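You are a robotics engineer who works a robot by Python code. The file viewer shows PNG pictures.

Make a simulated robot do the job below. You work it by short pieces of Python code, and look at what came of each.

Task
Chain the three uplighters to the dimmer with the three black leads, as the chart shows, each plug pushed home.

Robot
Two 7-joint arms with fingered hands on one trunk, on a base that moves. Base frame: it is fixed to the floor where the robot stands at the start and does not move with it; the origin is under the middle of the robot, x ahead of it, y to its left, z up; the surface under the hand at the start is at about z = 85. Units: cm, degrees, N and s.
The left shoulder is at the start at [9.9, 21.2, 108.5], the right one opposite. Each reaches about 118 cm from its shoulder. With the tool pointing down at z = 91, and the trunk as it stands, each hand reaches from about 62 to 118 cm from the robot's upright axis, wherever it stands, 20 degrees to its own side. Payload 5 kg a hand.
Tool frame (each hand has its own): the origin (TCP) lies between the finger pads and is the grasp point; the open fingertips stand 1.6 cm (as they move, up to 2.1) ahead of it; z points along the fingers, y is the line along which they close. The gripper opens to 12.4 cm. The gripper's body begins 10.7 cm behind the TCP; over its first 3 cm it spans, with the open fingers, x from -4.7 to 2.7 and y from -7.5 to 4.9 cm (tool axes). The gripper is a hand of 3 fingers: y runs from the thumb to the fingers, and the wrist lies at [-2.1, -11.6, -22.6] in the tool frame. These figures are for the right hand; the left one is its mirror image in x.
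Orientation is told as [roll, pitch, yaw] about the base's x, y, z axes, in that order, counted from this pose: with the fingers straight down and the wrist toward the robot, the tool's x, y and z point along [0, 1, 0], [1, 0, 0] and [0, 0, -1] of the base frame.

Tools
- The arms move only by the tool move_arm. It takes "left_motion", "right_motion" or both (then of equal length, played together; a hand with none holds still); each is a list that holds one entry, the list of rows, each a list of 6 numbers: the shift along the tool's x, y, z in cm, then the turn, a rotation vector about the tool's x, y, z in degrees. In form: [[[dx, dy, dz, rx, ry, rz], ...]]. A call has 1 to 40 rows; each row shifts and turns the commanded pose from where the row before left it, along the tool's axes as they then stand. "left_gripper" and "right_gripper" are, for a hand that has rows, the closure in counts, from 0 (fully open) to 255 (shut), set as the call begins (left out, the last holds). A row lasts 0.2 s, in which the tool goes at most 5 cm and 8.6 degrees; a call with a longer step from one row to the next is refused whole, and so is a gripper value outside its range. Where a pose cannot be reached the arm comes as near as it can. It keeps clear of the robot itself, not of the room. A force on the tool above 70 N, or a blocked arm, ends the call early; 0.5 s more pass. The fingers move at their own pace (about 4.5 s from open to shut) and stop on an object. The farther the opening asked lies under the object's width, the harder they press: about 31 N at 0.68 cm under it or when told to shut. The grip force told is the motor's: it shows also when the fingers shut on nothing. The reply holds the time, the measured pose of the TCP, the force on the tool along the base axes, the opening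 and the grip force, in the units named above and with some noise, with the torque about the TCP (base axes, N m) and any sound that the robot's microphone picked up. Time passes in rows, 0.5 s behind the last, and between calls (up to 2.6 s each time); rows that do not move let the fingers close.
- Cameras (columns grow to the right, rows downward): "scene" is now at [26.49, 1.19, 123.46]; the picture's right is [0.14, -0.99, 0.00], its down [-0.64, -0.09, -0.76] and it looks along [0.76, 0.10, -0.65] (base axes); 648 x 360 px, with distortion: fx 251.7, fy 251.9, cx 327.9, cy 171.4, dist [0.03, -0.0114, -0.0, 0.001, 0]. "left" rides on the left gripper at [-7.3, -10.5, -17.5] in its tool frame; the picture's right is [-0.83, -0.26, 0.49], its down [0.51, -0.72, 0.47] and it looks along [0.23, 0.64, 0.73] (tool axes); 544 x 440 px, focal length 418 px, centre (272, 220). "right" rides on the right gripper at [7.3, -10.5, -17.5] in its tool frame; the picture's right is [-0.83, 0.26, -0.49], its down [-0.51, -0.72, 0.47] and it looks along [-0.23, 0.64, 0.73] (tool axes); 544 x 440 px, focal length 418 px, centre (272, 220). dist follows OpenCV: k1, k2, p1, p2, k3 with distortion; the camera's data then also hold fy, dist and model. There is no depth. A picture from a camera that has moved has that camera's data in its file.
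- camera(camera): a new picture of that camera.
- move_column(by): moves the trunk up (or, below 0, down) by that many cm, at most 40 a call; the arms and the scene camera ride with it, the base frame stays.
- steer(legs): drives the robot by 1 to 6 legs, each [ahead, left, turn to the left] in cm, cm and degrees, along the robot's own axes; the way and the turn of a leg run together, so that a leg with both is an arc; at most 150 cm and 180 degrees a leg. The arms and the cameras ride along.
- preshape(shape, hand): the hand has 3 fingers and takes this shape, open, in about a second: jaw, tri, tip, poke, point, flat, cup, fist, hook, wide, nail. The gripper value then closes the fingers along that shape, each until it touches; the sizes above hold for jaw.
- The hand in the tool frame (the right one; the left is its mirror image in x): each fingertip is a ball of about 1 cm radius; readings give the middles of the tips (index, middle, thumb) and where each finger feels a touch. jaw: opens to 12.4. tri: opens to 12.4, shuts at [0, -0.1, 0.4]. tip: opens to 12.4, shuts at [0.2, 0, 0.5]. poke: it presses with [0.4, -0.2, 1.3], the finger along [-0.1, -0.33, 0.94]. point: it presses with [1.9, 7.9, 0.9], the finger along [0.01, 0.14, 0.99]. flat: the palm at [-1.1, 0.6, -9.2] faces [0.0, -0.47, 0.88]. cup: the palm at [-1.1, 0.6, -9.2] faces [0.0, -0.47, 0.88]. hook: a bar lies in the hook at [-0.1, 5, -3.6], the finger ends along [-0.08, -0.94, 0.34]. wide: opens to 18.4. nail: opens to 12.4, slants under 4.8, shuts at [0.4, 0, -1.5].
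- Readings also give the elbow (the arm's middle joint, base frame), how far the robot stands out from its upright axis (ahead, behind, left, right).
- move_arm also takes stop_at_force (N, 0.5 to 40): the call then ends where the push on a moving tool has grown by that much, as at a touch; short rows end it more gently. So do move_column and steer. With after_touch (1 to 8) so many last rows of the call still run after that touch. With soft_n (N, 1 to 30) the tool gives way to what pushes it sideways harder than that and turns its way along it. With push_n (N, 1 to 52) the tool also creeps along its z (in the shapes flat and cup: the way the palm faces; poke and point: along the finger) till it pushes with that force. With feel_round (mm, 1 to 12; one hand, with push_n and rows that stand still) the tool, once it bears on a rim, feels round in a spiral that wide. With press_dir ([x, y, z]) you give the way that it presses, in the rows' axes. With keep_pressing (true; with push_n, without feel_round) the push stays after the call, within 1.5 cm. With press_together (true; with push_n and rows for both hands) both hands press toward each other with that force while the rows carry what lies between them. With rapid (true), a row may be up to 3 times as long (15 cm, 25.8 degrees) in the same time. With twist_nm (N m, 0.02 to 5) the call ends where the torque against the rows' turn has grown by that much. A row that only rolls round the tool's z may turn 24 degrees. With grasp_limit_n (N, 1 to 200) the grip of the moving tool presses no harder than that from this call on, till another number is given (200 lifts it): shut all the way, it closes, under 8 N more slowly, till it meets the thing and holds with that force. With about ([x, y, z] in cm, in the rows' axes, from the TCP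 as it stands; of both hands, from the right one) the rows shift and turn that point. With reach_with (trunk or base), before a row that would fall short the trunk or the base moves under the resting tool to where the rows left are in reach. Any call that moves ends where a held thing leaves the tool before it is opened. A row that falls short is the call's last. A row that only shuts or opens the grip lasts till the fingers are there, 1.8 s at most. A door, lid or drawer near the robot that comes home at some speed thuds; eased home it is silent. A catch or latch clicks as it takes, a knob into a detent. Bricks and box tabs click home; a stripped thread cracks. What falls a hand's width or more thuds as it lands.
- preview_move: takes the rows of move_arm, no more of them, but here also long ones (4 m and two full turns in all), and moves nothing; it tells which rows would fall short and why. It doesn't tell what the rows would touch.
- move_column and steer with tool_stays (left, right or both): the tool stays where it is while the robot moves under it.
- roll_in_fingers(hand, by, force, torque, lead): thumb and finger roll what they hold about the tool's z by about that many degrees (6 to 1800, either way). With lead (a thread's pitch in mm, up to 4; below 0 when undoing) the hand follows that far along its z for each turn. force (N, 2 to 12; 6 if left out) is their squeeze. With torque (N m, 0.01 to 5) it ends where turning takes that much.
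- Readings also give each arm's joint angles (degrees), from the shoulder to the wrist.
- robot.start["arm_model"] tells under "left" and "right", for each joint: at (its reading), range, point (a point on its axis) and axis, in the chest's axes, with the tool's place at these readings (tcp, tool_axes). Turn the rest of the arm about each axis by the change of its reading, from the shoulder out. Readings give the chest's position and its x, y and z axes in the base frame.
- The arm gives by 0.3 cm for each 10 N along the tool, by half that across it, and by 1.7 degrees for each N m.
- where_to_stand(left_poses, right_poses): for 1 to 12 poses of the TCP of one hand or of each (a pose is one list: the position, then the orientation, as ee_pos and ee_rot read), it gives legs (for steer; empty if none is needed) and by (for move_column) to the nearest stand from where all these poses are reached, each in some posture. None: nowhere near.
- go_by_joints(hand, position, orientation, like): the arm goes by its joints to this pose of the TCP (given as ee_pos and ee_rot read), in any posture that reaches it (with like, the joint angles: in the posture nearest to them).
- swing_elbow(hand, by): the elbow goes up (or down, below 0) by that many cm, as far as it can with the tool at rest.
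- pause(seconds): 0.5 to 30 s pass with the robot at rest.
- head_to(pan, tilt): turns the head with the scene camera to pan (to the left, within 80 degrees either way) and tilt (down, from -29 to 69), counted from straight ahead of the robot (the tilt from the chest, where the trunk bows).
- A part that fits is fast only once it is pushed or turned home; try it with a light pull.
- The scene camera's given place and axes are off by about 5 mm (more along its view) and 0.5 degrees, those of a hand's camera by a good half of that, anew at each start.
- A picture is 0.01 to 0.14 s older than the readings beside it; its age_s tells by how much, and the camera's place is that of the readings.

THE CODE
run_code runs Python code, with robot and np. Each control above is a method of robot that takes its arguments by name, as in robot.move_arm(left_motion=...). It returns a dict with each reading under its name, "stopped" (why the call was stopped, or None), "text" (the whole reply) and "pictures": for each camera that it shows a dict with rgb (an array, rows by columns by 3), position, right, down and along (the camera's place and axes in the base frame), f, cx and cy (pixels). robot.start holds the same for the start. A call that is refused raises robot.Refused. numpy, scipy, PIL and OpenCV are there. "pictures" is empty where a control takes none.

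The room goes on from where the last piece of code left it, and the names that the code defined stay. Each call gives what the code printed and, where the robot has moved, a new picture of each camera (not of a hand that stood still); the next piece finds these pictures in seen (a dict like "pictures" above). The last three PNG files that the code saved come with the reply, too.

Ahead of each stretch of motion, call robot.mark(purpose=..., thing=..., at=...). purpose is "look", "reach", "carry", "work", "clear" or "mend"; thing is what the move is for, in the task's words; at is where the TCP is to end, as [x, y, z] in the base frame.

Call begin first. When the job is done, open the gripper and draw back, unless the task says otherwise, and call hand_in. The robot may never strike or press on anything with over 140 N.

Request:
begin()

```text
The code runs in /workdir/runs/start0.
t: 0.0
left_ee_pos: [64.09, 45.54, 121.2]
left_ee_rot: [0.0, 0.0, -0.1]
left_ft_force: [-0.1, -0.1, 0.8]
left_wrist_torque: [-0.01, 0.02, -0.02]
left_gripper_width: 12.37
left_grasp_force: 0.0
left_shape: jaw
left_fingertips: [[-0.85, 7.08, 0.43], [1.56, 7.09, 0.54], [-0.04, -7.17, 0.14]]
left_joint angles: [113.9, 62.7, -22.6, 105.9, 74.6, -115.2, 27.1]
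left_elbow: [33.39, 63.0, 107.02]
right_ee_pos: [75.11, -23.82, 111.39]
right_ee_rot: [0.0, -0.1, -0.1]
right_ft_force: [0.0, 0.7, 0.5]
right_wrist_torque: [-0.01, -0.01, 0.03]
right_gripper_width: 12.38
right_grasp_force: 0.0
right_shape: jaw
right_fingertips: [[0.88, 7.08, 0.33], [-1.58, 7.18, 0.5], [0.03, -7.24, 0.2]]
right_joint angles: [119.5, 48.0, -47.3, 108.5, -114.6, 104.7, -133.5]
right_elbow: [44.26, -54.78, 106.68]
trunk travel left (down, up): [-27.4, 29.0]
robot x, y, heading: [-0.27, -0.12, -0.2]
stands out: [84.8, 29.7, 72.3, 64.6]
chest position: [8.24, -0.0, 109.74]
chest axes: [[0.8068, 0.0, -0.5909], [0.0, 1.0, 0.0], [0.5909, 0.0, 0.8068]]
head pan, tilt: [7.8, 40.3]
at 0 s; pictures: scene, right, left
```

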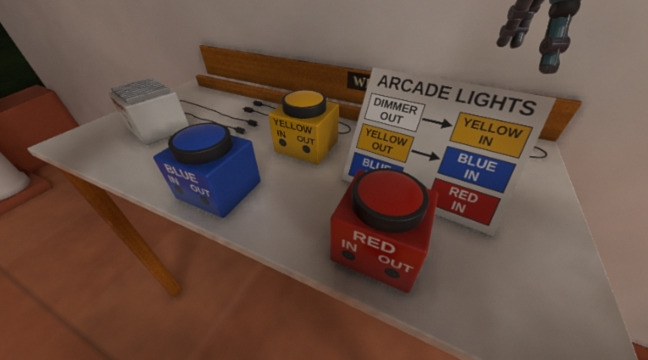

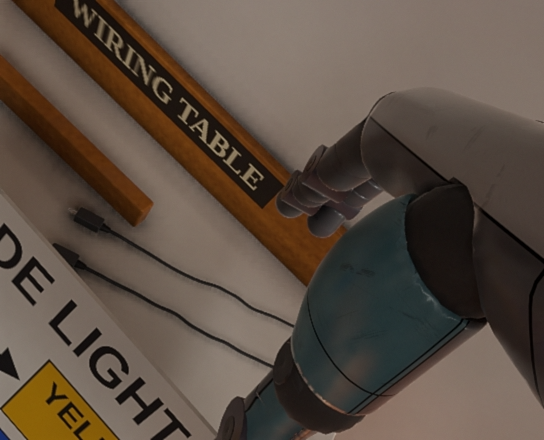

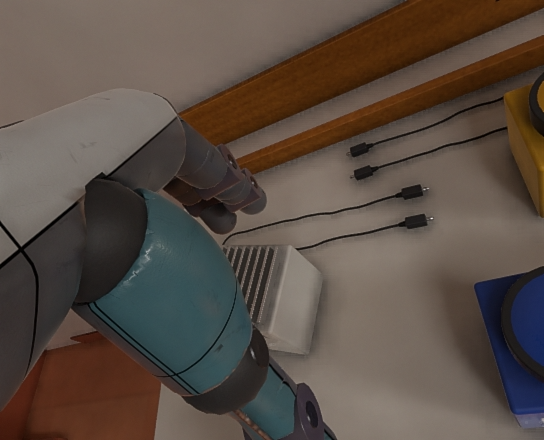

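```python
import numpy as np, cv2
from PIL import Image
S=robot.start
print(S.keys())
print(S['arm_model'])
for k,p in S['pictures'].items():
    print(k,{a:b for a,b in p.items() if a!='rgb'})
def save(img,name,box=None,z=3,gamma=1.0):
    im=Image.fromarray(img)
    if box: im=im.crop(box)
    im=im.resize((int(im.width*z),int(im.height*z)),Image.BICUBIC)
    if gamma!=1: im=Image.fromarray((255*(np.array(im)/255.)**gamma).astype(np.uint8))
    im.save(name)
save(S['pictures']['scene']['rgb'],'a.png',z=3,gamma=.75)
save(S['pictures']['left']['rgb'],'b.png',z=2.5,gamma=.75)
save(S['pictures']['right']['rgb'],'c.png',z=2.5,gamma=.75)
```

```text
dict_keys(['stopped', 'text', 't', 'left_ee_pos', 'left_ee_rot', 'left_ft_force', 'left_wrist_torque', 'left_gripper_width', 'left_grasp_force', 'left_shape', 'left_fingertips', 'left_joint angles', 'left_elbow', 'right_ee_pos', 'right_ee_rot', 'right_ft_force', 'right_wrist_torque', 'right_gripper_width', 'right_grasp_force', 'right_shape', 'right_fingertips', 'right_joint angles', 'right_elbow', 'trunk travel left (down, up)', 'robot x, y, heading', 'stands out', 'chest position', 'chest axes', 'head pan, tilt', 'pictures', 'arm_model'])
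{'left': {'at': [113.87, 62.68, -22.55, 105.94, 74.6, -115.17, 27.15], 'range': [[-66.0, 170.0], [-23.0, 147.0], [-147.0, 147.0], [2.0, 144.0], [-164.0, 164.0], [-115.0, 115.0], [-172.0, 172.0]], 'point': [[2.0, 12.79, 0.0], [2.0, 21.17, 0.0], [8.02, 33.92, 2.66], [21.85, 63.05, 12.41], [20.77, 60.1, 26.65], [15.52, 47.69, 53.48], [20.78, 47.69, 51.9]], 'axis': [[0.0, -1.0, 0.0], [-0.4046, 0.0, 0.9145], [-0.4197, -0.8885, -0.1857], [0.9056, -0.4238, -0.0187], [0.1749, 0.4133, -0.8936], [-0.1321, -0.8896, -0.4373], [-0.9575, 0.0003, 0.2886]], 'slides': [False, False, False, False, False, False, False], 'tcp': [38.18, 45.55, 42.13], 'tool_axes': [[0.0005, 1.0, 0.0004], [0.8067, -0.0006, 0.591], [0.591, 0.0001, -0.8067]]}, 'right': {'at': [119.46, 47.98, -47.28, 108.51, -114.65, 104.69, -133.48], 'range': [[-66.0, 170.0], [-23.0, 147.0], [-147.0, 147.0], [2.0, 144.0], [-164.0, 164.0], [-115.0, 115.0], [-172.0, 172.0]], 'point': [[2.0, -12.8, 0.0], [2.0, -21.17, 0.0], [10.36, -31.84, 4.72], [30.39, -54.95, 18.83], [31.82, -46.99, 30.97], [30.29, -25.91, 52.3], [35.56, -25.91, 50.71]], 'axis': [[0.0, -1.0, 0.0], [0.4918, 0.0, -0.8707], [0.5829, -0.7429, 0.3292], [-0.8001, -0.4542, 0.3918], [-0.0508, 0.7022, 0.7101], [-0.2095, 0.6877, -0.6951], [0.9574, 0.0, -0.2886]], 'slides': [False, False, False, False, False, False, False], 'tcp': [52.96, -23.77, 40.94], 'tool_axes': [[-0.0002, 1.0, -0.0005], [0.8067, 0.0004, 0.591], [0.591, -0.0003, -0.8067]]}}
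scene {'position': array([ 26.49,   1.19, 123.46]), 'right': array([ 0.1354, -0.9908,  0.    ]), 'down': array([-0.6403, -0.0875, -0.7632]), 'along': array([ 0.7561,  0.1033, -0.6462]), 'f': 251.7, 'cx': 327.9, 'cy': 171.4, 'fy': 251.9, 'dist': array([ 0.03  , -0.0114, -0.    ,  0.001 ,  0.    ]), 'model': 'radial', 'age_s': 0.086}
right {'position': array([ 64.68, -16.57, 129.05]), 'right': array([ 0.2621, -0.8301,  0.4924]), 'down': array([-0.7218, -0.5072, -0.4709]), 'along': array([ 0.6406, -0.232 , -0.732 ]), 'f': 417.6, 'cx': 272.0, 'cy': 220.0, 'age_s': 0.097}
left {'position': array([ 53.53,  38.33, 138.57]), 'right': array([-0.263 , -0.8304, -0.4911]), 'down': array([-0.7206,  0.5076, -0.4724]), 'along': array([ 0.6415,  0.2296, -0.7319]), 'f': 417.6, 'cx': 272.0, 'cy': 220.0, 'age_s': 0.095}
at 0 s; pictures: a.png, b.png, c.png
```

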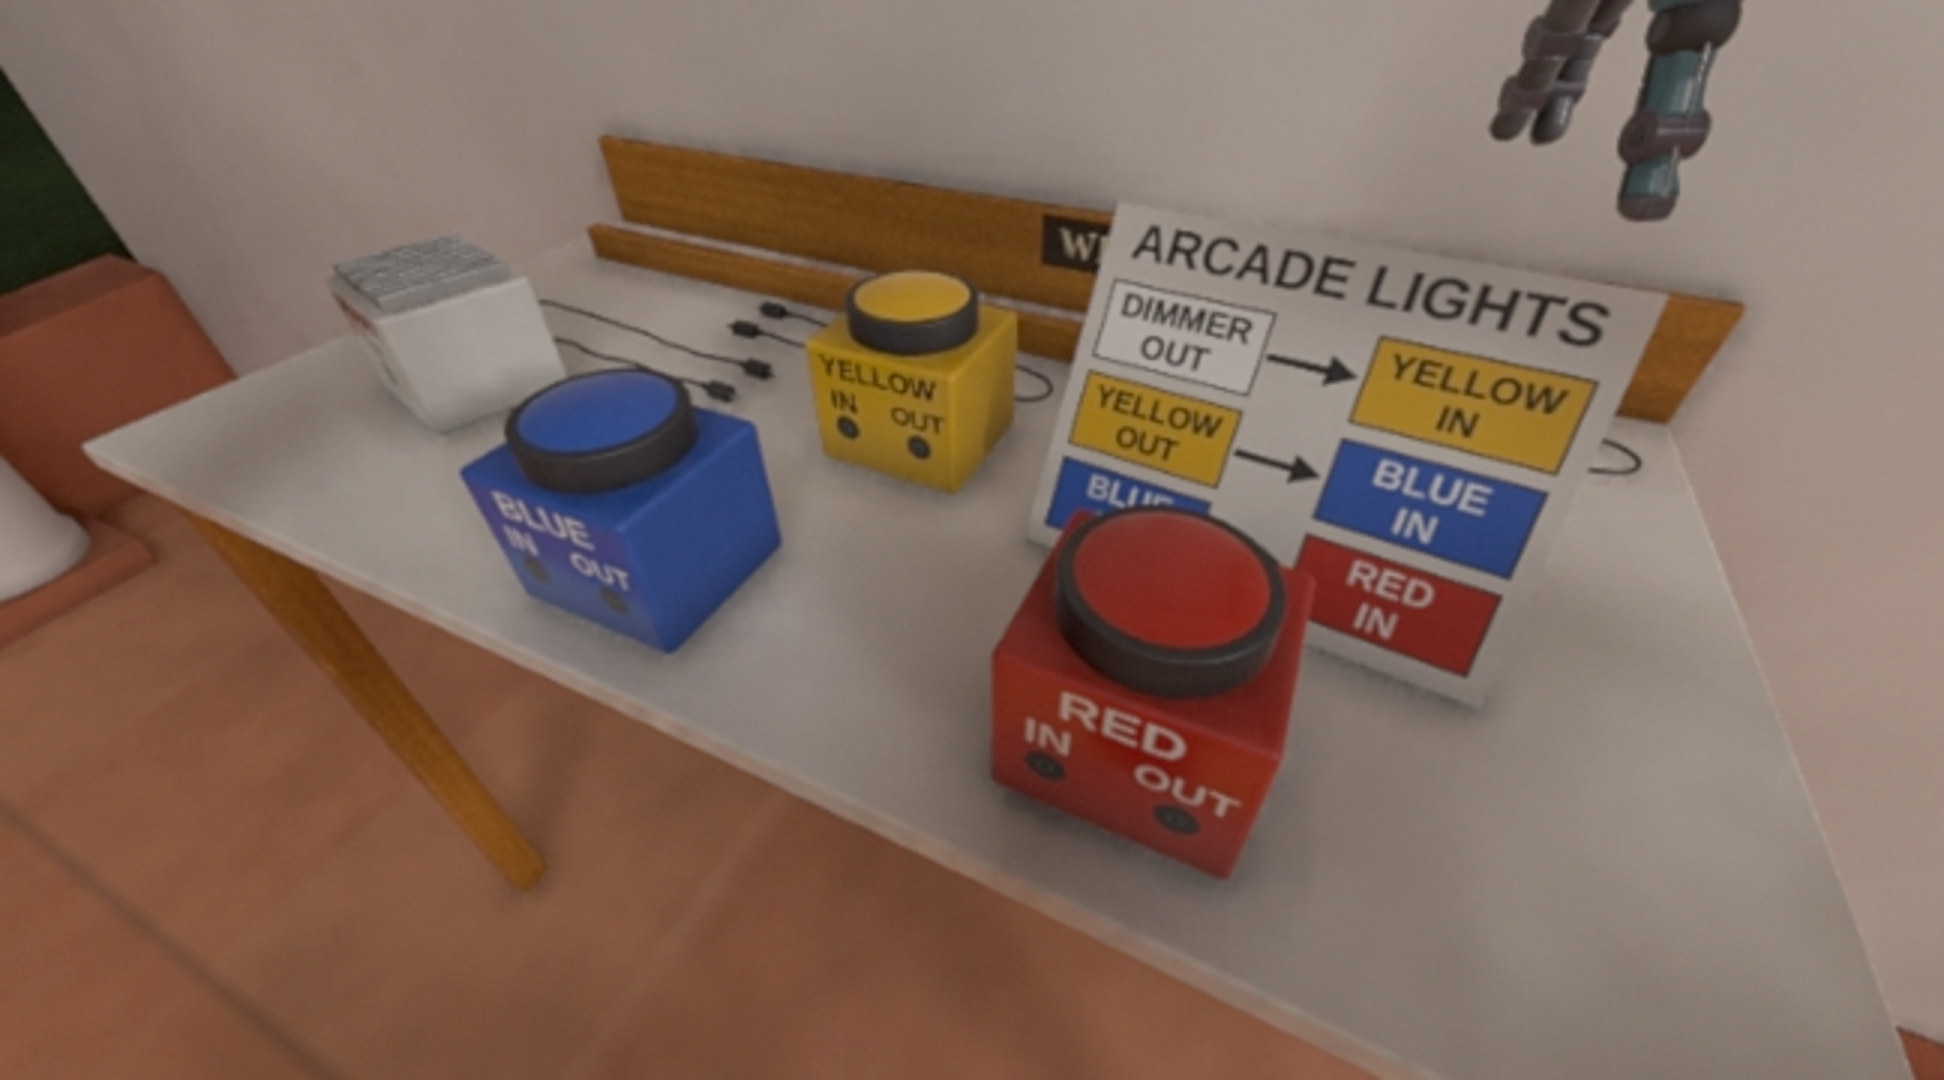

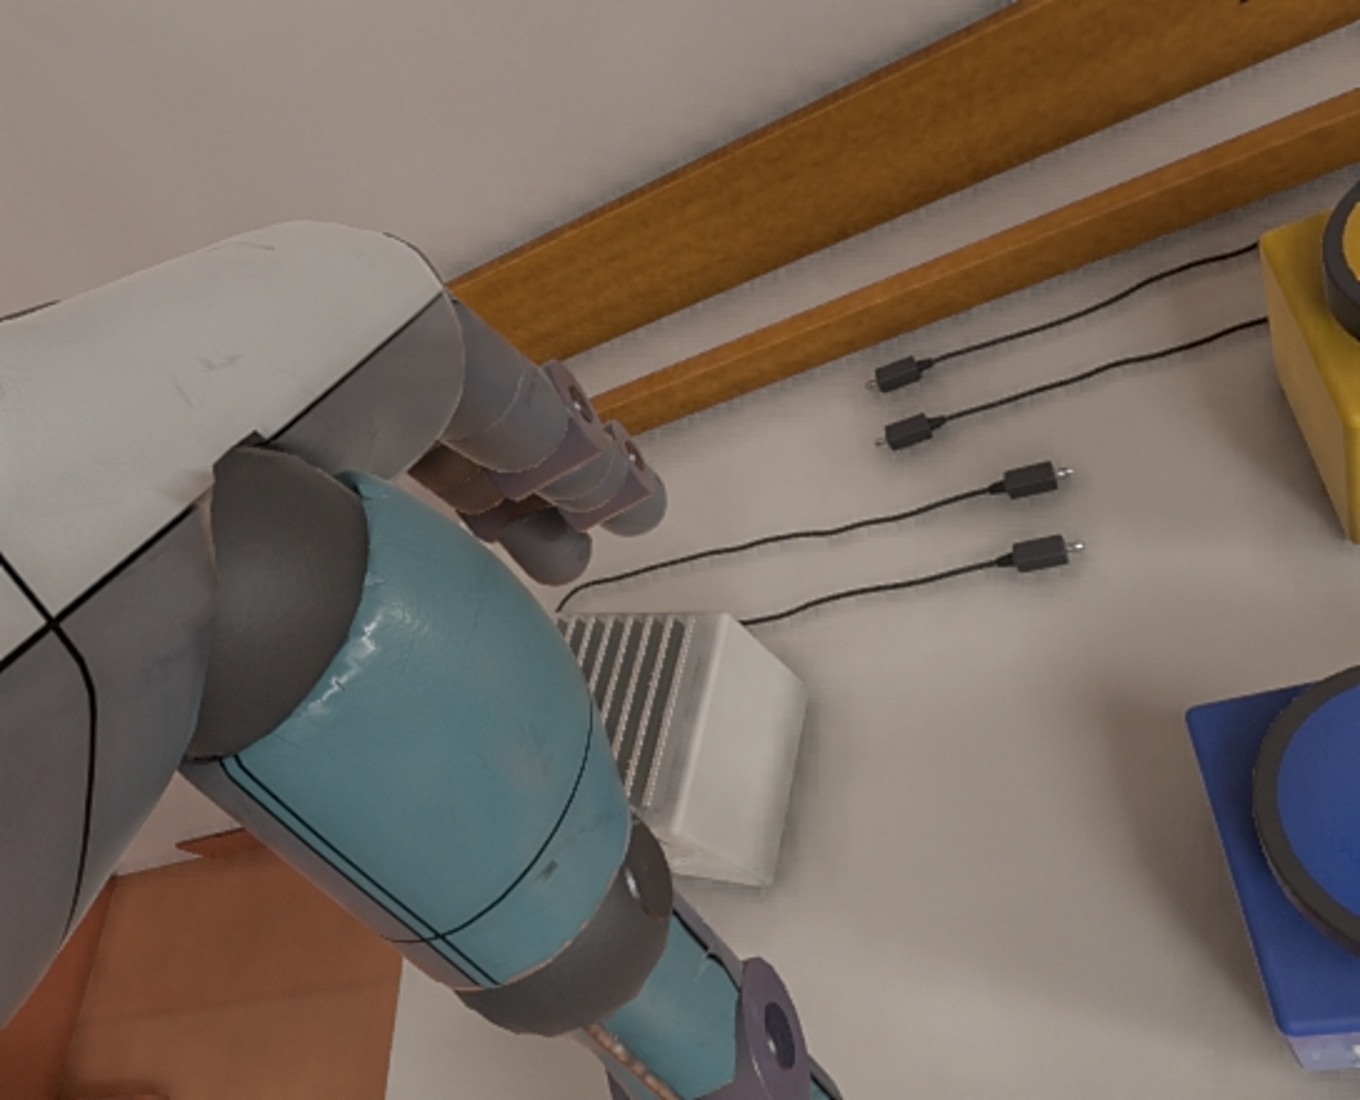

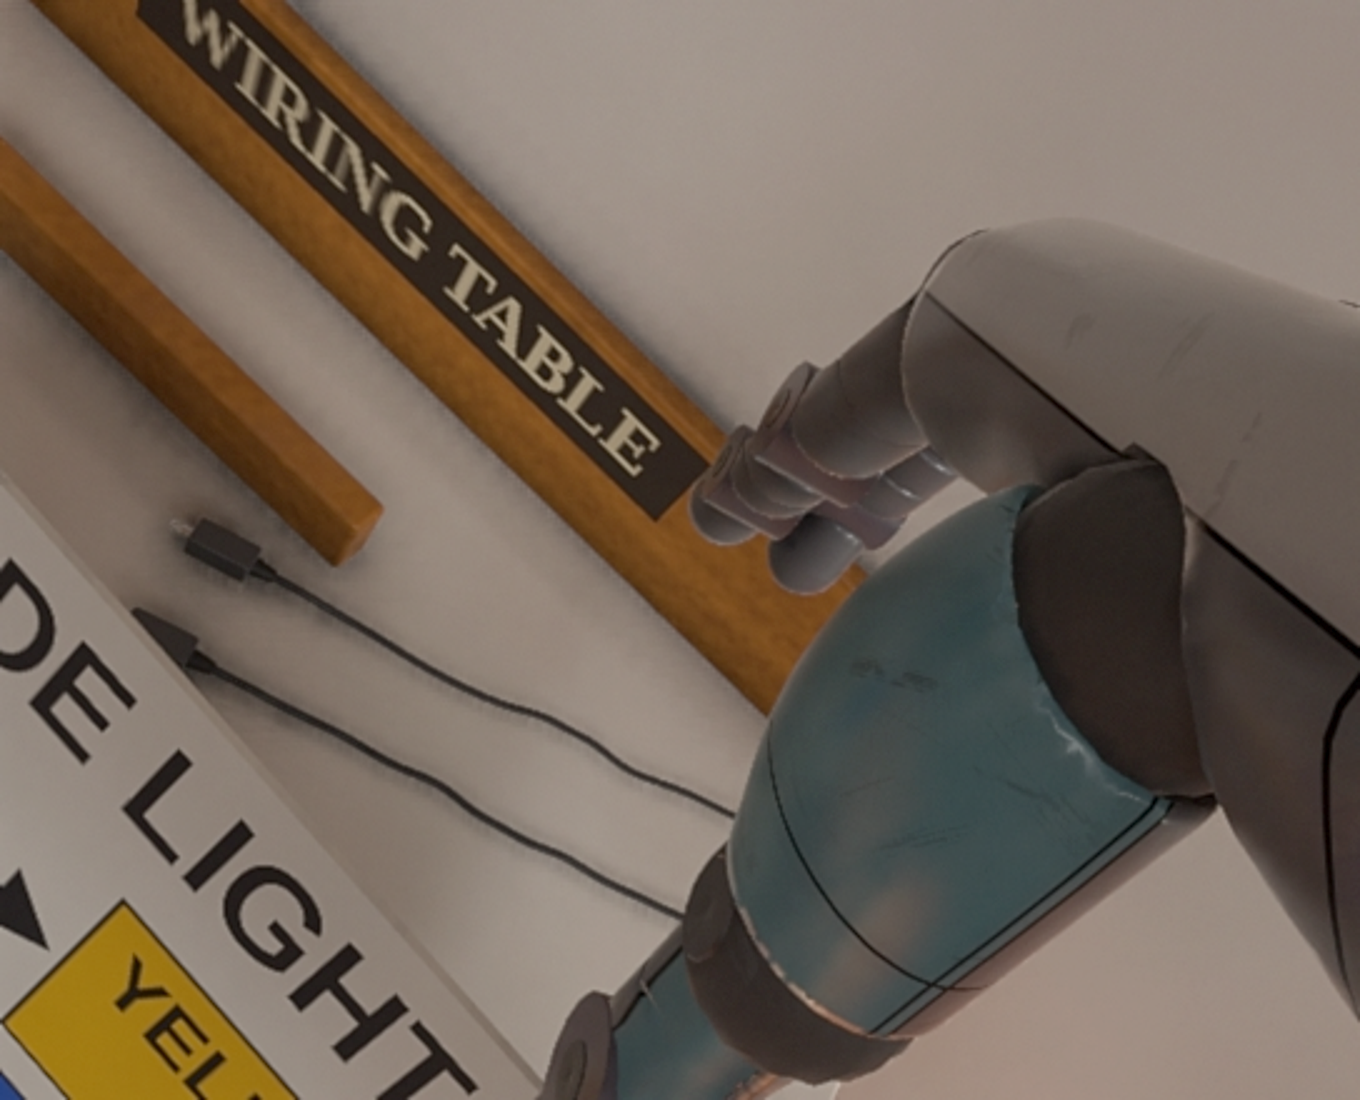

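```python
from scipy.spatial.transform import Rotation as Rot
np.set_printoptions(precision=2,suppress=True,linewidth=160)
def Kof(p): return np.array([[p['f'],0,p['cx']],[0,p.get('fy',p['f']),p['cy']],[0,0,1.]])
def ray(p,u,v):
    if 'dist' in p:
        x,y=cv2.undistortPoints(np.array([[[u,v]]],float),Kof(p),np.array(p['dist'],float))[0,0]
    else: x,y=(u-p['cx'])/p['f'],(v-p['cy'])/p['f']
    d=x*np.array(p['right'])+y*np.array(p['down'])+np.array(p['along'])
    return np.array(p['position'],float),d/np.linalg.norm(d)
def onz(p,u,v,z):
    o,d=ray(p,u,v); return o+d*(z-o[2])/d[2]
def proj(p,P):
    P=np.asarray(P,float); Q=P-np.array(p['position'])
    zz=Q@np.array(p['along']); x=Q@np.array(p['right'])/zz; y=Q@np.array(p['down'])/zz
    if 'dist' in p:
        k1,k2,p1,p2,k3=p['dist']; r2=x*x+y*y; s=1+k1*r2+k2*r2*r2
        x,y=x*s+2*p1*x*y+p2*(r2+2*x*x),y*s+p1*(r2+2*y*y)+2*p2*x*y
        x=np.where(r2>3,1e3,x)
    x=np.where(zz<=0,1e3,x)
    return np.stack([p['f']*x+p['cx'],p.get('fy',p['f'])*y+p['cy']],-1)
def tri(*obs):
    A=np.zeros((3,3));b=np.zeros(3);rs=[ray(*o) for o in obs]
    for o,d in rs:
        M=np.eye(3)-np.outer(d,d);A+=M;b+=M@o
    X=np.linalg.solve(A,b)
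    return X,[round(float(np.linalg.norm(np.cross(X-o,d))),2) for o,d in rs]
def topview(p,z,xr=(20,120),yr=(-60,90),s=8):
    xs=np.arange(xr[1],xr[0],-1/s);ys=np.arange(yr[1],yr[0],-1/s)
    X,Y=np.meshgrid(xs,ys,indexing='ij')
    uv=proj(p,np.stack([X,Y,np.full_like(X,z)],-1)).astype(np.float32)-0.5
    im=cv2.remap(p['rgb'],uv[...,0],uv[...,1],cv2.INTER_CUBIC)
    return im
def grid(im,xr,yr,s,step=10):
    im=(255*(im/255.)**.75).astype(np.uint8).copy()
    for x in np.arange(np.ceil(xr[0]/step)*step,xr[1]+.01,step):
        r=int((xr[1]-x)*s);cv2.line(im,(0,r),(im.shape[1],r),(0,255,0),1);cv2.putText(im,'%g'%x,(2,r-2),0,.5,(255,255,255),1)
    for y in np.arange(np.ceil(yr[0]/step)*step,yr[1]+.01,step):
        c=int((yr[1]-y)*s);cv2.line(im,(c,0),(c,im.shape[0]),(0,255,0),1);cv2.putText(im,'%g'%y,(c+2,14),0,.5,(255,255,255),1)
    return im
P0=S['pictures'];sc,L0,R0=P0['scene'],P0['left'],P0['right']
# pixel convention: continuous coords (edge=0)
for n,a,b in [('p1',(773,310),(897,374)),('p2',(744,329),(908,431)),('p3',(757,369),(1030,480)),('p4',(720,391),(1040,553)),('dimmer corner',(442,432),(768,886)),('blue top back left',(0,0),None)]:
    if b: print(n,tri((sc,a[0]/3,a[1]/3),(L0,b[0]/2.5,b[1]/2.5)))
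for n,a in dict(tFL=(84,447),tBL=(590,235),tBR=(1670,428),tR=(1912,1078),tF=(1450,1078),redFL=(993,778),redFR=(1228,880),blueFL=(527,593),blueFR=(668,653),blueBR=(781,543),yFL=(824,455),yFR=(953,494),yBR=(1013,424),chartL=(1028,540),chartR=(1481,708),dFR=(442,432),dBR=(567,375)).items():
    print(n,onz(sc,a[0]/3,a[1]/3,85))
xr,yr=(10,120),(-60,90)
Image.fromarray(grid(topview(sc,85,xr,yr),xr,yr,8)).save('a.png')
Image.fromarray(grid(np.maximum(topview(L0,85,xr,yr),topview(R0,85,xr,yr)),xr,yr,8)).save('b.png')
```

```text
p1 (array([103.85,  36.24,  85.1 ]), [0.11, 0.11])
p2 (array([98.84, 37.66, 85.18]), [0.02, 0.02])
p3 (array([90.77, 33.18, 85.09]), [0.04, 0.04])
p4 (array([85.97, 35.05, 85.23]), [0.02, 0.02])
dimmer corner (array([76.09, 56.95, 84.97]), [0.14, 0.14])
tFL [69.85 85.66 85.  ]
tBL [123.01  69.1   85.  ]
tBR [ 91.55 -51.64  85.  ]
tR [ 40.83 -35.7   85.  ]
tF [ 38.28 -16.69  85.  ]
redFL [49.06  3.76 85.  ]
redFR [45.2  -8.53 85.  ]
blueFL [58.77 37.73 85.  ]
blueFR [55.01 25.65 85.  ]
blueBR [66.1  22.01 85.  ]
yFL [77.48 22.14 85.  ]
yFR [73.67 10.16 85.  ]
yBR [84.53  6.41 85.  ]
chartL [68.95  3.6  85.  ]
chartR [ 57.74 -24.58  85.  ]
dFR [76.18 56.84 85.  ]
dBR [87.13 51.46 85.  ]
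at 0 s; pictures: a.png, b.png
```

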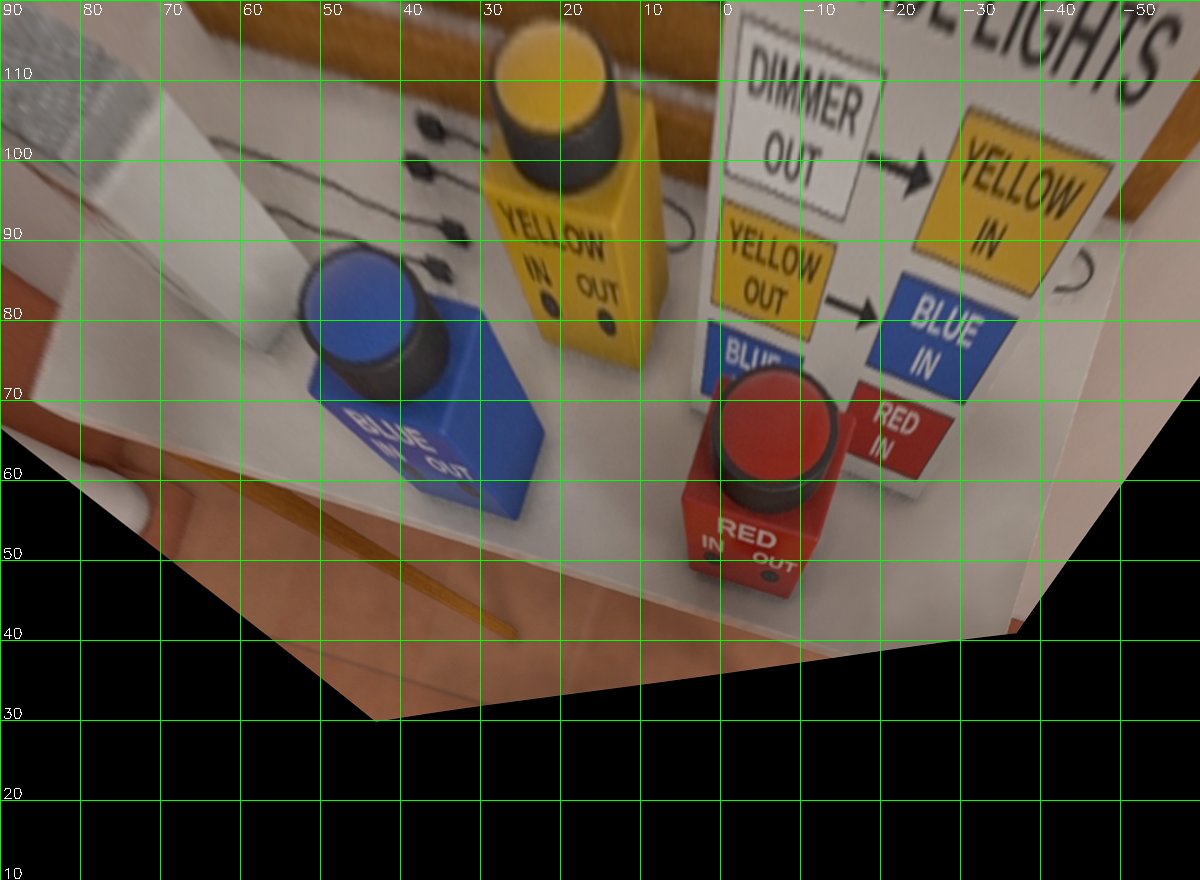

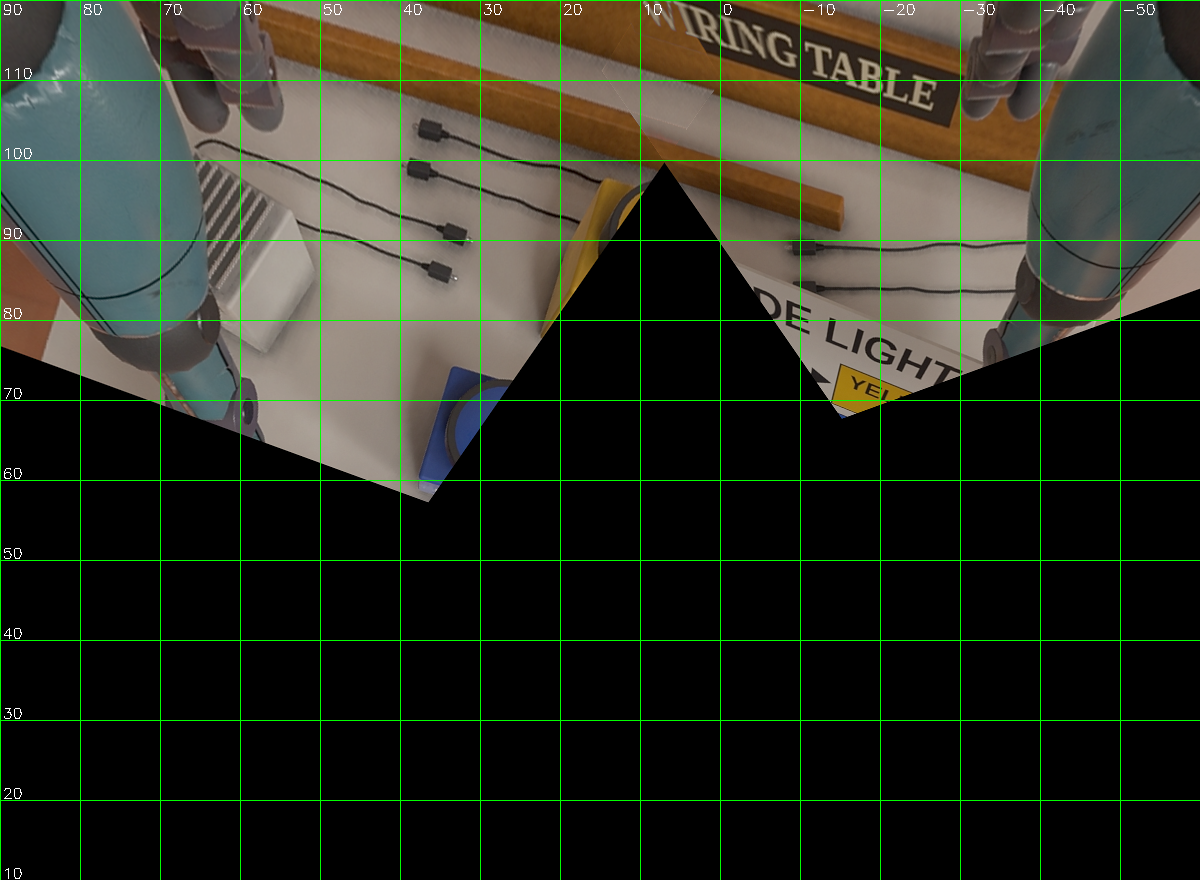

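```python
def shot(cam,n=6):
    ps=[robot.camera(camera=cam)['pictures'][cam] for i in range(n)]
    p=dict(ps[0]); p['rgb']=np.mean([q['rgb'].astype(float) for q in ps],0).round().astype(np.uint8)
    for k in('position','right','down','along'): p[k]=np.mean([q[k] for q in ps],0)
    return p
import time
t=time.time()
sc=shot('scene');L0=shot('left');R0=shot('right')
print(time.time()-t)
save(L0['rgb'],'a.png',box=(335,130,445,240),z=10,gamma=.6)
save(R0['rgb'],'b.png',box=(40,180,160,290),z=10,gamma=.6)
save(sc['rgb'],'c.png',box=(320,200,440,300),z=10,gamma=.6)
```

```text
10.343417167663574
at 0 s; pictures: a.png, b.png, c.png
```

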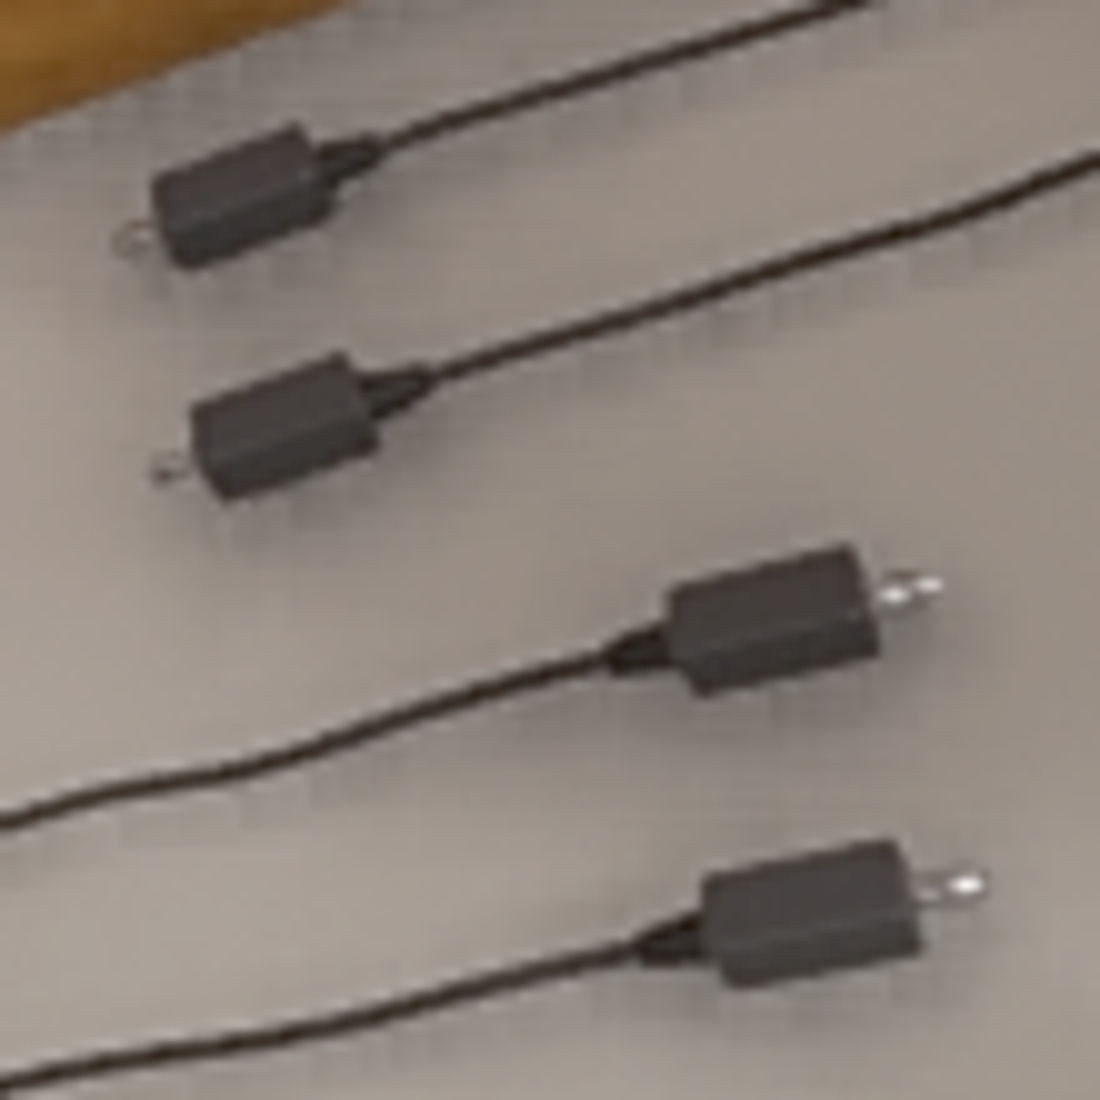

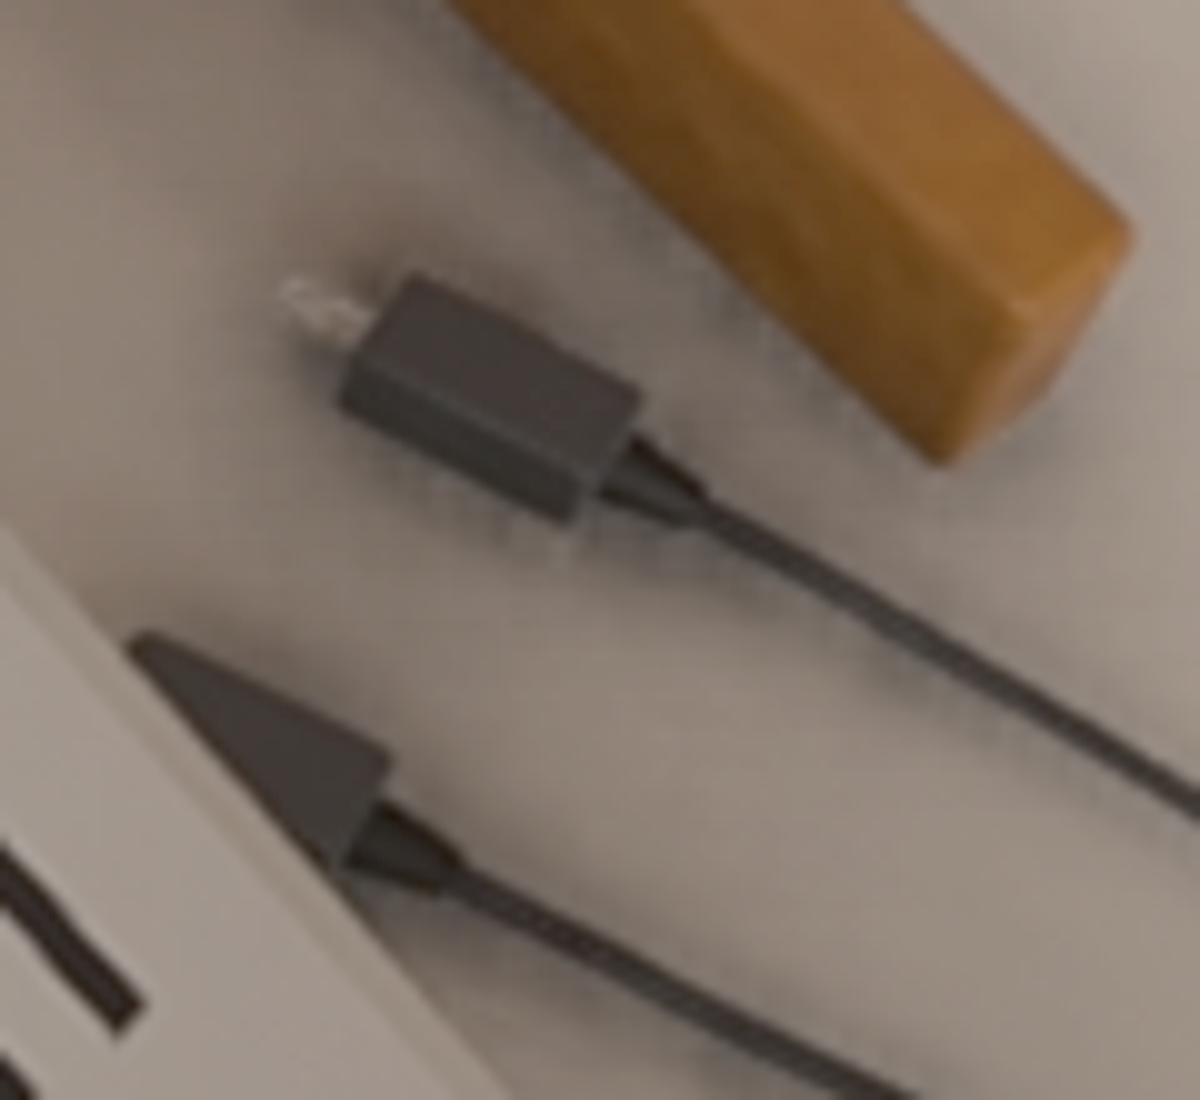

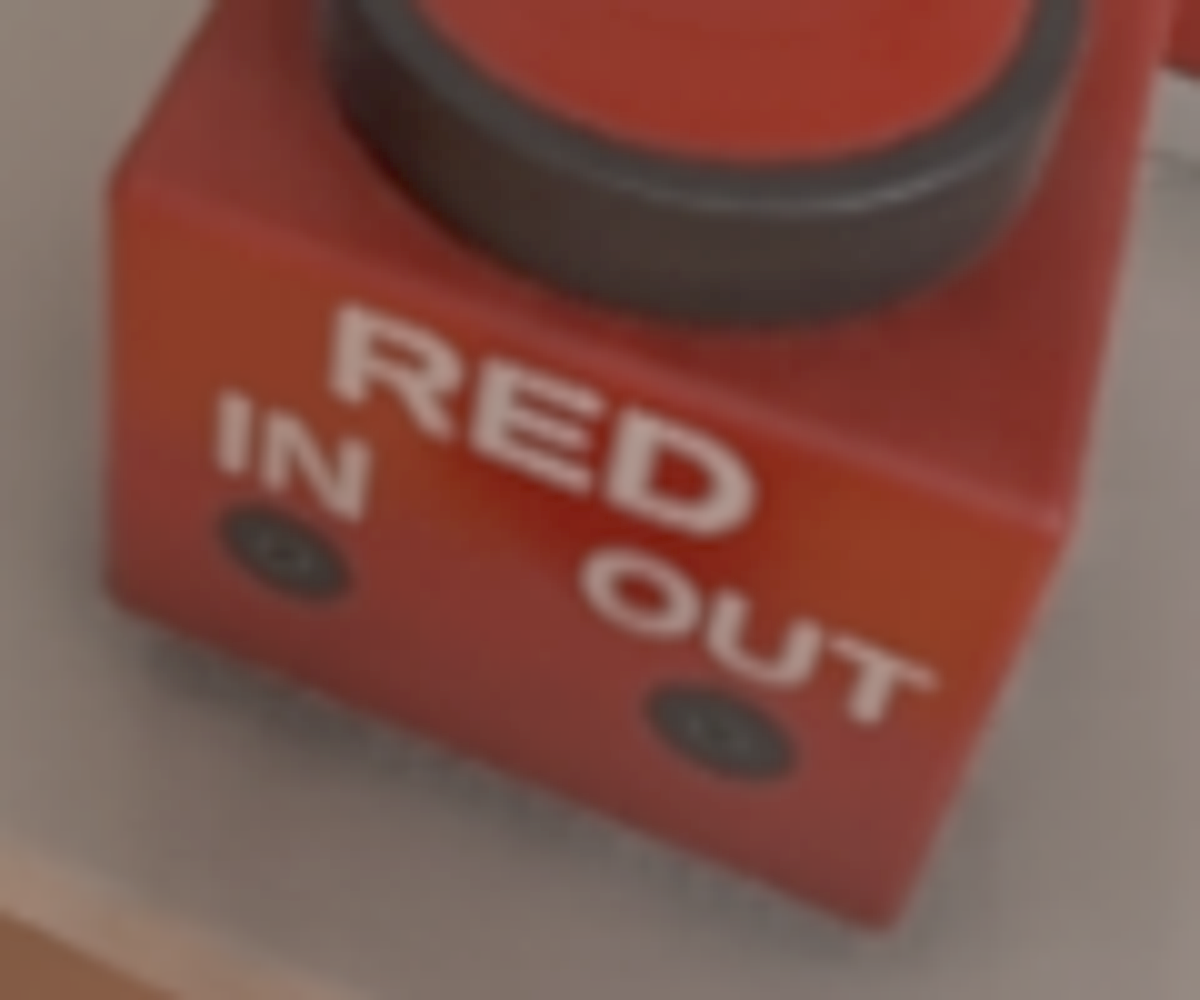

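```python
TH=np.radians(-17.1);U=np.array([np.cos(TH),np.sin(TH),0]);V=np.array([-np.sin(TH),np.cos(TH),0]);Z=np.array([0,0,1.])
TB=np.stack([U,V,Z],1)
def T(P): return np.asarray(P)@TB
def B(q): return np.asarray(q,float)@TB.T
def onplane(p,u,v,P,n):
    o,d=ray(p,u,v); return o+d*((np.asarray(P)-o)@n)/(d@n)
f=lambda a:(40+a[0]/10,180+a[1]/10)
top=[onz(R0,*f(a),86) for a in [(415,270),(645,392),(582,485),(355,358)]]
print(np.array(top),[np.linalg.norm(top[i]-top[i-1]) for i in range(4)])
n=np.cross(top[2]-top[3],Z);n/=np.linalg.norm(n)
print([onplane(R0,*f(a),top[2],n) for a in [(338,405),(570,527)]])
c=np.mean(top,0);print([onplane(R0,*f(a),c,n) for a in [(280,288),(700,510)]])
f=lambda a:(335+a[0]/10,130+a[1]/10)
top=[onz(L0,*f(a),86) for a in [(703,878),(893,838),(918,915),(725,955)]]
print(np.array(top),[np.linalg.norm(top[i]-top[i-1]) for i in range(4)])
n=np.cross(top[2]-top[3],Z);n/=np.linalg.norm(n)
print([onplane(L0,*f(a),top[2],n) for a in [(730,993),(922,953)]])
c=np.mean(top,0);print([onplane(L0,*f(a),c,n) for a in [(990,882),(635,950)]])
f=lambda a:(320+a[0]/10,200+a[1]/10)
a=onz(sc,*f((105,595)),84.8);b=onz(sc,*f((890,938)),84.8)
n=np.cross(b-a,Z);n/=np.linalg.norm(n)
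print('red',T(a),T(b),[T(onplane(sc,*f(q),a,n)) for q in [(285,552),(720,730),(110,180),(1072,532)]])
# chart top edge: plane of right cam through edge line
o,d1=ray(R0,0,470/2.5);o,d2=ray(R0,540/2.5,1080/2.5);n=np.cross(d1,d2)
print('chart top',T(onplane(sc,1119/3,203/3,o,n)),T(onplane(sc,1668/3,295/3,o,n)))
f=lambda a:(40+a[0]/10,180+a[1]/10)
a=onz(R0,*f((945,468)),84.8);print('rail end',T(a),T(onplane(R0,*f((1015,305)),a,U)),T(onplane(R0,*f((1135,230)),a,V)))
print('rail L',T(onz(L0,640/2.5,436/2.5,84.8)),T(onz(L0,1360/2.5,160/2.5,84.8)))
print('board',T(onz(L0,545/2.5,365/2.5,84.8)),T(onz(L0,1360/2.5,22/2.5,84.8)),T(onz(R0,0,0,84.8)),T(onz(R0,768/2.5,717/2.5,84.8)))
print('board top',T(onplane(sc,600/3,135/3,B([102,0,0]),U)),T(onplane(sc,1744/3,303/3,B([102,0,0]),U)))
```

```text
[[ 89.52  -9.15  86.  ]
 [ 89.57 -11.84  86.  ]
 [ 88.19 -11.88  86.  ]
 [ 88.23  -9.22  86.  ]] [np.float64(1.2944060301887796), np.float64(2.700089710998245), np.float64(1.3824503761619755), np.float64(2.6575532622026543)]
[array([88.23, -9.2 , 84.9 ]), array([ 88.19, -11.93,  85.04])]
[array([88.91, -8.05, 85.32]), array([ 88.84, -13.01,  85.59])]
[[86.83 36.07 86.  ]
 [85.88 33.63 86.  ]
 [84.61 33.94 86.  ]
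 [85.55 36.39 86.  ]] [np.float64(1.318195265730102), np.float64(2.6143214726166177), np.float64(1.3026947518035175), np.float64(2.6175054284965604)]
[array([85.62, 36.57, 84.92]), array([84.68, 34.1 , 84.95])]
[array([84.89, 32.85, 85.37]), array([86.63, 37.38, 85.54])]
red [45.83 18.13 84.8 ] [45.73  5.15 84.8 ] [array([45.81, 15.07, 88.25]), array([45.75,  8.29, 88.36]), array([45.83, 18.12, 95.58]), array([45.73,  5.15, 95.74])]
chart top [ 76.34  22.75 106.44] [ 73.73  -7.19 106.49]
rail end [91.66 12.56 84.8 ] [91.66 12.75 88.45] [93.29 12.56 88.72]
rail L [91.7  85.83 84.8 ] [92.35 36.32 84.8 ]
board [103.81  95.81  84.8 ] [103.71  32.7   84.8 ] [102.07  47.2   84.8 ] [103.42  -8.68  84.8 ]
board top [102.   100.01  96.76] [102.   -21.36  96.88]
at 0 s; pictures: none, as the robot has not moved
```

```python
from scipy.optimize import least_squares
AM=S['arm_model']
R0T=np.array([[0,1,0],[1,0,0],[0,0,-1.]]).T
def rpy2R(r): return Rot.from_euler('xyz',r,degrees=True).as_matrix()@R0T
def R2rpy(R): return Rot.from_matrix(R@R0T.T).as_euler('xyz',degrees=True)
def fk(h,q,cp,cR):
    m=AM[h];R=np.eye(3);t=np.zeros(3);pts=[]
    for i in range(7):
        a=np.array(m['axis'][i]);a/=np.linalg.norm(a);p=np.array(m['point'][i])
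        pts.append(R@p+t)
        Ri=Rot.from_rotvec(a*np.radians(q[i]-m['at'][i])).as_matrix()
        t=t+R@(p-Ri@p);R=R@Ri
    return cp+cR@(R@np.array(m['tcp'])+t),cR@R@np.array(m['tool_axes']).T,cp+np.array(pts)@cR.T
def ik(h,P,R,q0,cp,cR,w=0.02):
    lo,hi=np.array(AM[h]['range']).T
    def f(q):
        p,r,_=fk(h,q,cp,cR)
        return np.r_[p-P,Rot.from_matrix(r@R.T).as_rotvec()*57.3*.5,w*(q-q0)]
    s=least_squares(f,np.clip(q0,lo+.1,hi-.1),bounds=(lo,hi))
    return s.x,np.linalg.norm(s.fun[:6])
def chest(r): return np.array(r['chest position']),np.array(r['chest axes']).T
def gripR(h,d,th,roll=0):
    # tool axes for a plug that points along d (horizontal), to the index side, hand leaning back by th
    d=np.array(d,float);d/=np.linalg.norm(d);t=np.radians(th)
    z=-Z*np.cos(t)+d*np.sin(t);xi=d*np.cos(t)+Z*np.sin(t)
    x=xi if h=='right' else -xi
    return Rot.from_rotvec(d*np.radians(roll)).as_matrix()@np.stack([x,np.cross(z,x),z],1)
print(fk('left',S['left_joint angles'],*chest(S))[0])
def stand(u,v,dz,hd=-17.1):
    Rz=Rot.from_euler('z',hd,degrees=True).as_matrix();cp,cR=chest(S)
    return B([u,v,0])+Rz@cp+[0,0,dz],Rz@cR
def seq(h,poses,cp,cR,q=None):
    q=np.array(S[h+'_joint angles'] if q is None else q,float)
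    p0,r0,_=fk(h,q,cp,cR)
    for n,P,R in poses:
        rv=Rot.from_matrix(R@r0.T).as_rotvec()
        for s in np.linspace(0,1,7)[1:]:
            q,e=ik(h,p0+(P-p0)*s,Rot.from_rotvec(rv*s).as_matrix()@r0,q,cp,cR)
        pts=fk(h,q,cp,cR)[2]
        print(h,n,q.round(),round(e,2),'elbow',T(pts[3]).round(),'wrist',T(pts[5]).round());p0,r0=P,R
th=25
PL=[('A4',B([72,58.6,85]),gripR('left',-V,th)),('Yin',B([65,40.7,88]),gripR('left',U,th)),('A3',B([77,58.6,85]),gripR('left',-V,th)),('Dout',B([55,83,88]),gripR('left',U,th)),('Bin',B([42,50,88]),gripR('left',U,th))]
PR=[('B2',B([83.5,65,85]),gripR('right',V,th)),('Rin',B([42,15,88]),gripR('right',U,th)),('B1',B([83.5,65,85]),gripR('right',V,th)),('Bout',B([42,44,88]),gripR('right',U,th)),('Yout',B([65,34,88]),gripR('right',U,th))]
for st in [(-12,45,15),(-15,45,8)]:
    print(st);seq('left',PL,*stand(*st));seq('right',PR,*stand(*st))
ps=lambda L:[list(map(float,np.r_[P,R2rpy(R)])) for n,P,R in L]
print(robot.where_to_stand(left_poses=ps(PL),right_poses=ps(PR))['text'])
print(robot.where_to_stand(left_poses=ps([('C',B([83.4,14.5,85]),gripR('left',[0,1,0],20))]))['text'])
```

```text
[ 63.93  45.59 121.16]
(-12, 45, 15)
left A4 [ 73.  36. -36.  99.  45. -64.  44.] 0.01 elbow [24. 93. 93.] wrist [ 60.  70. 105.]
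left Yin [  63.  -20.  -27.   93.  -54. -115.  103.] 0.05 elbow [21. 49. 85.] wrist [ 54.  29. 108.]
left A3 [ 69.  14. -11.  90.  33. -77.  23.] 0.04 elbow [26. 77. 86.] wrist [ 65.  70. 105.]
left Dout [  48.    7.    3.  125.  -31. -108.   77.] 0.01 elbow [11. 72. 78.] wrist [ 44.  71. 108.]
left Bin [  34.  -17.  -34.  130.  -71. -115.   87.] 0.01 elbow [-1. 50. 78.] wrist [ 31.  38. 108.]
right B2 [  97.    6.  -62.   64. -143.   56. -119.] 0.03 elbow [ 41.  22. 102.] wrist [ 72.  54. 105.]
right Rin [ 114.   61. -105.  143. -140.  115.   -0.] 0.18 elbow [ 23. -16. 117.] wrist [ 31.  26. 108.]
right B1 [ 119.    8. -104.   64. -121.   37.  -96.] 0.13 elbow [ 45.  20. 117.] wrist [ 72.  54. 105.]
right Bout [ 126.   13. -113.  126. -107.  115.   34.] 0.05 elbow [ 45.  16. 122.] wrist [ 31.  56. 108.]
right Yout [ 133.   24. -118.  105. -117.   99.    2.] 0.01 elbow [ 43.   7. 127.] wrist [ 54.  46. 108.]
(-15, 45, 8)
left A4 [ 80.  35. -35.  96.  49. -69.  44.] 0.01 elbow [25. 92. 89.] wrist [ 60.  70. 105.]
left Yin [  69.  -23.  -23.   91.  -57. -115.   97.] 0.62 elbow [21. 46. 82.] wrist [ 53.  29. 107.]
left A3 [ 75.   7.  -3.  87.  27. -85.  17.] 0.03 elbow [27. 72. 82.] wrist [ 65.  70. 105.]
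left Dout [  57.    3.    5.  124.  -37. -112.   68.] 0.01 elbow [15. 69. 73.] wrist [ 44.  71. 108.]
left Bin [  41.  -23.  -31.  130.  -75. -115.   78.] 0.78 elbow [ 2. 46. 74.] wrist [ 30.  39. 107.]
right B2 [ 103.    4.  -60.   60. -139.   58. -122.] 0.03 elbow [39. 24. 99.] wrist [ 72.  54. 105.]
right Rin [ 126.   61. -105.  142. -130.  115.   -3.] 0.13 elbow [ 21. -16. 116.] wrist [ 31.  26. 108.]
right B1 [ 122.    7. -100.   60. -114.   41. -105.] 0.14 elbow [ 43.  21. 113.] wrist [ 72.  54. 105.]
right Bout [ 134.   15. -109.  126. -101.  115.   28.] 0.04 elbow [ 42.  15. 121.] wrist [ 31.  56. 108.]
right Yout [ 137.   25. -115.  103. -114.  101.   -4.] 0.01 elbow [ 39.   7. 124.] wrist [ 54.  46. 108.]
legs: [[7.5, -7.5, 0.0], [0.0, 0.0, 30.0]]
by: -10.0
legs: [[15.0, -7.5, 0.0], [0.0, 0.0, -15.0]]
by: 0.0
at 0 s; pictures: scene
```

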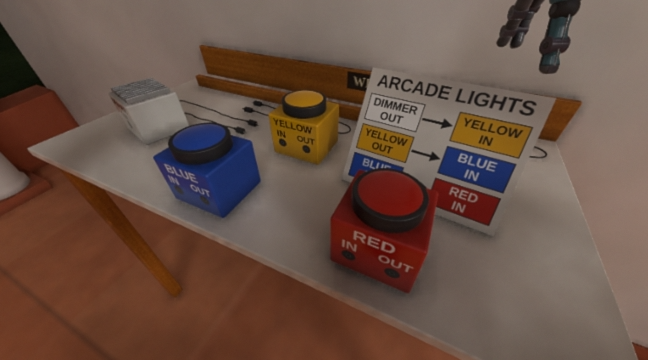

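```python
robot.mark(purpose='reach',thing='black lead by the dimmer',at=[76,71,136])
r=robot.move_column(by=15)
print(r['text'])
if r['right_ee_pos'][2]>120 and r['right_elbow'][2]>110:
    r=robot.steer(legs=[[-5,46.4,-17]])
    print(r['text'])
```

```text
t: 2.4
left_ee_pos: [64.18, 45.52, 135.81]
left_ee_rot: [0.0, 0.2, 0.0]
left_ft_force: [0.0, 0.2, 0.3]
left_wrist_torque: [0.0, 0.03, 0.02]
left_gripper_width: 12.37
left_grasp_force: 0.1
left_shape: jaw
left_fingertips: [[-0.85, 7.08, 0.43], [1.56, 7.09, 0.54], [-0.04, -7.17, 0.14]]
left_joint angles: [107.1, 60.0, -24.1, 102.4, 71.7, -115.2, 25.2]
left_elbow: [32.8, 61.72, 121.71]
right_ee_pos: [75.16, -23.69, 126.25]
right_ee_rot: [-0.1, 0.3, 0.0]
right_ft_force: [0.2, -0.5, 1.2]
right_wrist_torque: [0.04, 0.01, -0.02]
right_gripper_width: 12.38
right_grasp_force: 0.2
right_shape: jaw
right_fingertips: [[0.88, 7.08, 0.33], [-1.58, 7.18, 0.5], [0.03, -7.24, 0.2]]
right_joint angles: [116.2, 48.5, -54.5, 104.4, -112.8, 100.1, -134.0]
right_elbow: [41.15, -55.25, 123.81]
trunk travel left (down, up): [-42.4, 14.0]
robot x, y, heading: [-0.27, -0.12, -0.2]
stands out: [84.8, 26.1, 71.1, 64.6]
chest position: [5.64, 0.05, 123.98]
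chest axes: [[0.8838, 0.0, -0.4679], [0.0, 1.0, 0.0], [0.4679, 0.0, 0.8838]]
head pan, tilt: [7.8, 40.3]
t: 7.2
left_ee_pos: [76.36, 71.79, 136.15]
left_ee_rot: [0.0, 0.1, -16.9]
left_ft_force: [0.2, 0.7, 0.7]
left_wrist_torque: [0.03, -0.01, -0.04]
left_gripper_width: 12.37
left_grasp_force: 0.1
left_shape: jaw
left_fingertips: [[-0.85, 7.08, 0.43], [1.56, 7.09, 0.54], [-0.04, -7.17, 0.14]]
left_joint angles: [107.2, 60.0, -24.0, 102.5, 71.7, -115.2, 25.2]
left_elbow: [51.2, 96.41, 121.81]
right_ee_pos: [66.95, 2.12, 126.46]
right_ee_rot: [-0.2, 0.1, -16.9]
right_ft_force: [-0.3, -0.2, -1.0]
right_wrist_torque: [0.0, 0.0, 0.01]
right_gripper_width: 12.38
right_grasp_force: 0.0
right_shape: jaw
right_fingertips: [[0.88, 7.08, 0.33], [-1.58, 7.18, 0.5], [0.03, -7.24, 0.2]]
right_joint angles: [116.3, 48.4, -54.5, 104.3, -112.8, 100.2, -134.1]
right_elbow: [25.44, -17.72, 124.08]
trunk travel left (down, up): [-42.5, 13.8]
robot x, y, heading: [1.95, 46.96, -17.1]
stands out: [84.8, 26.2, 71.1, 64.6]
chest position: [7.21, 45.21, 123.85]
chest axes: [[0.8457, -0.2571, -0.4676], [0.2911, 0.9567, 0.0005], [0.4472, -0.1366, 0.884]]
head pan, tilt: [7.8, 40.3]
at 7 s; pictures: scene, right, left
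```

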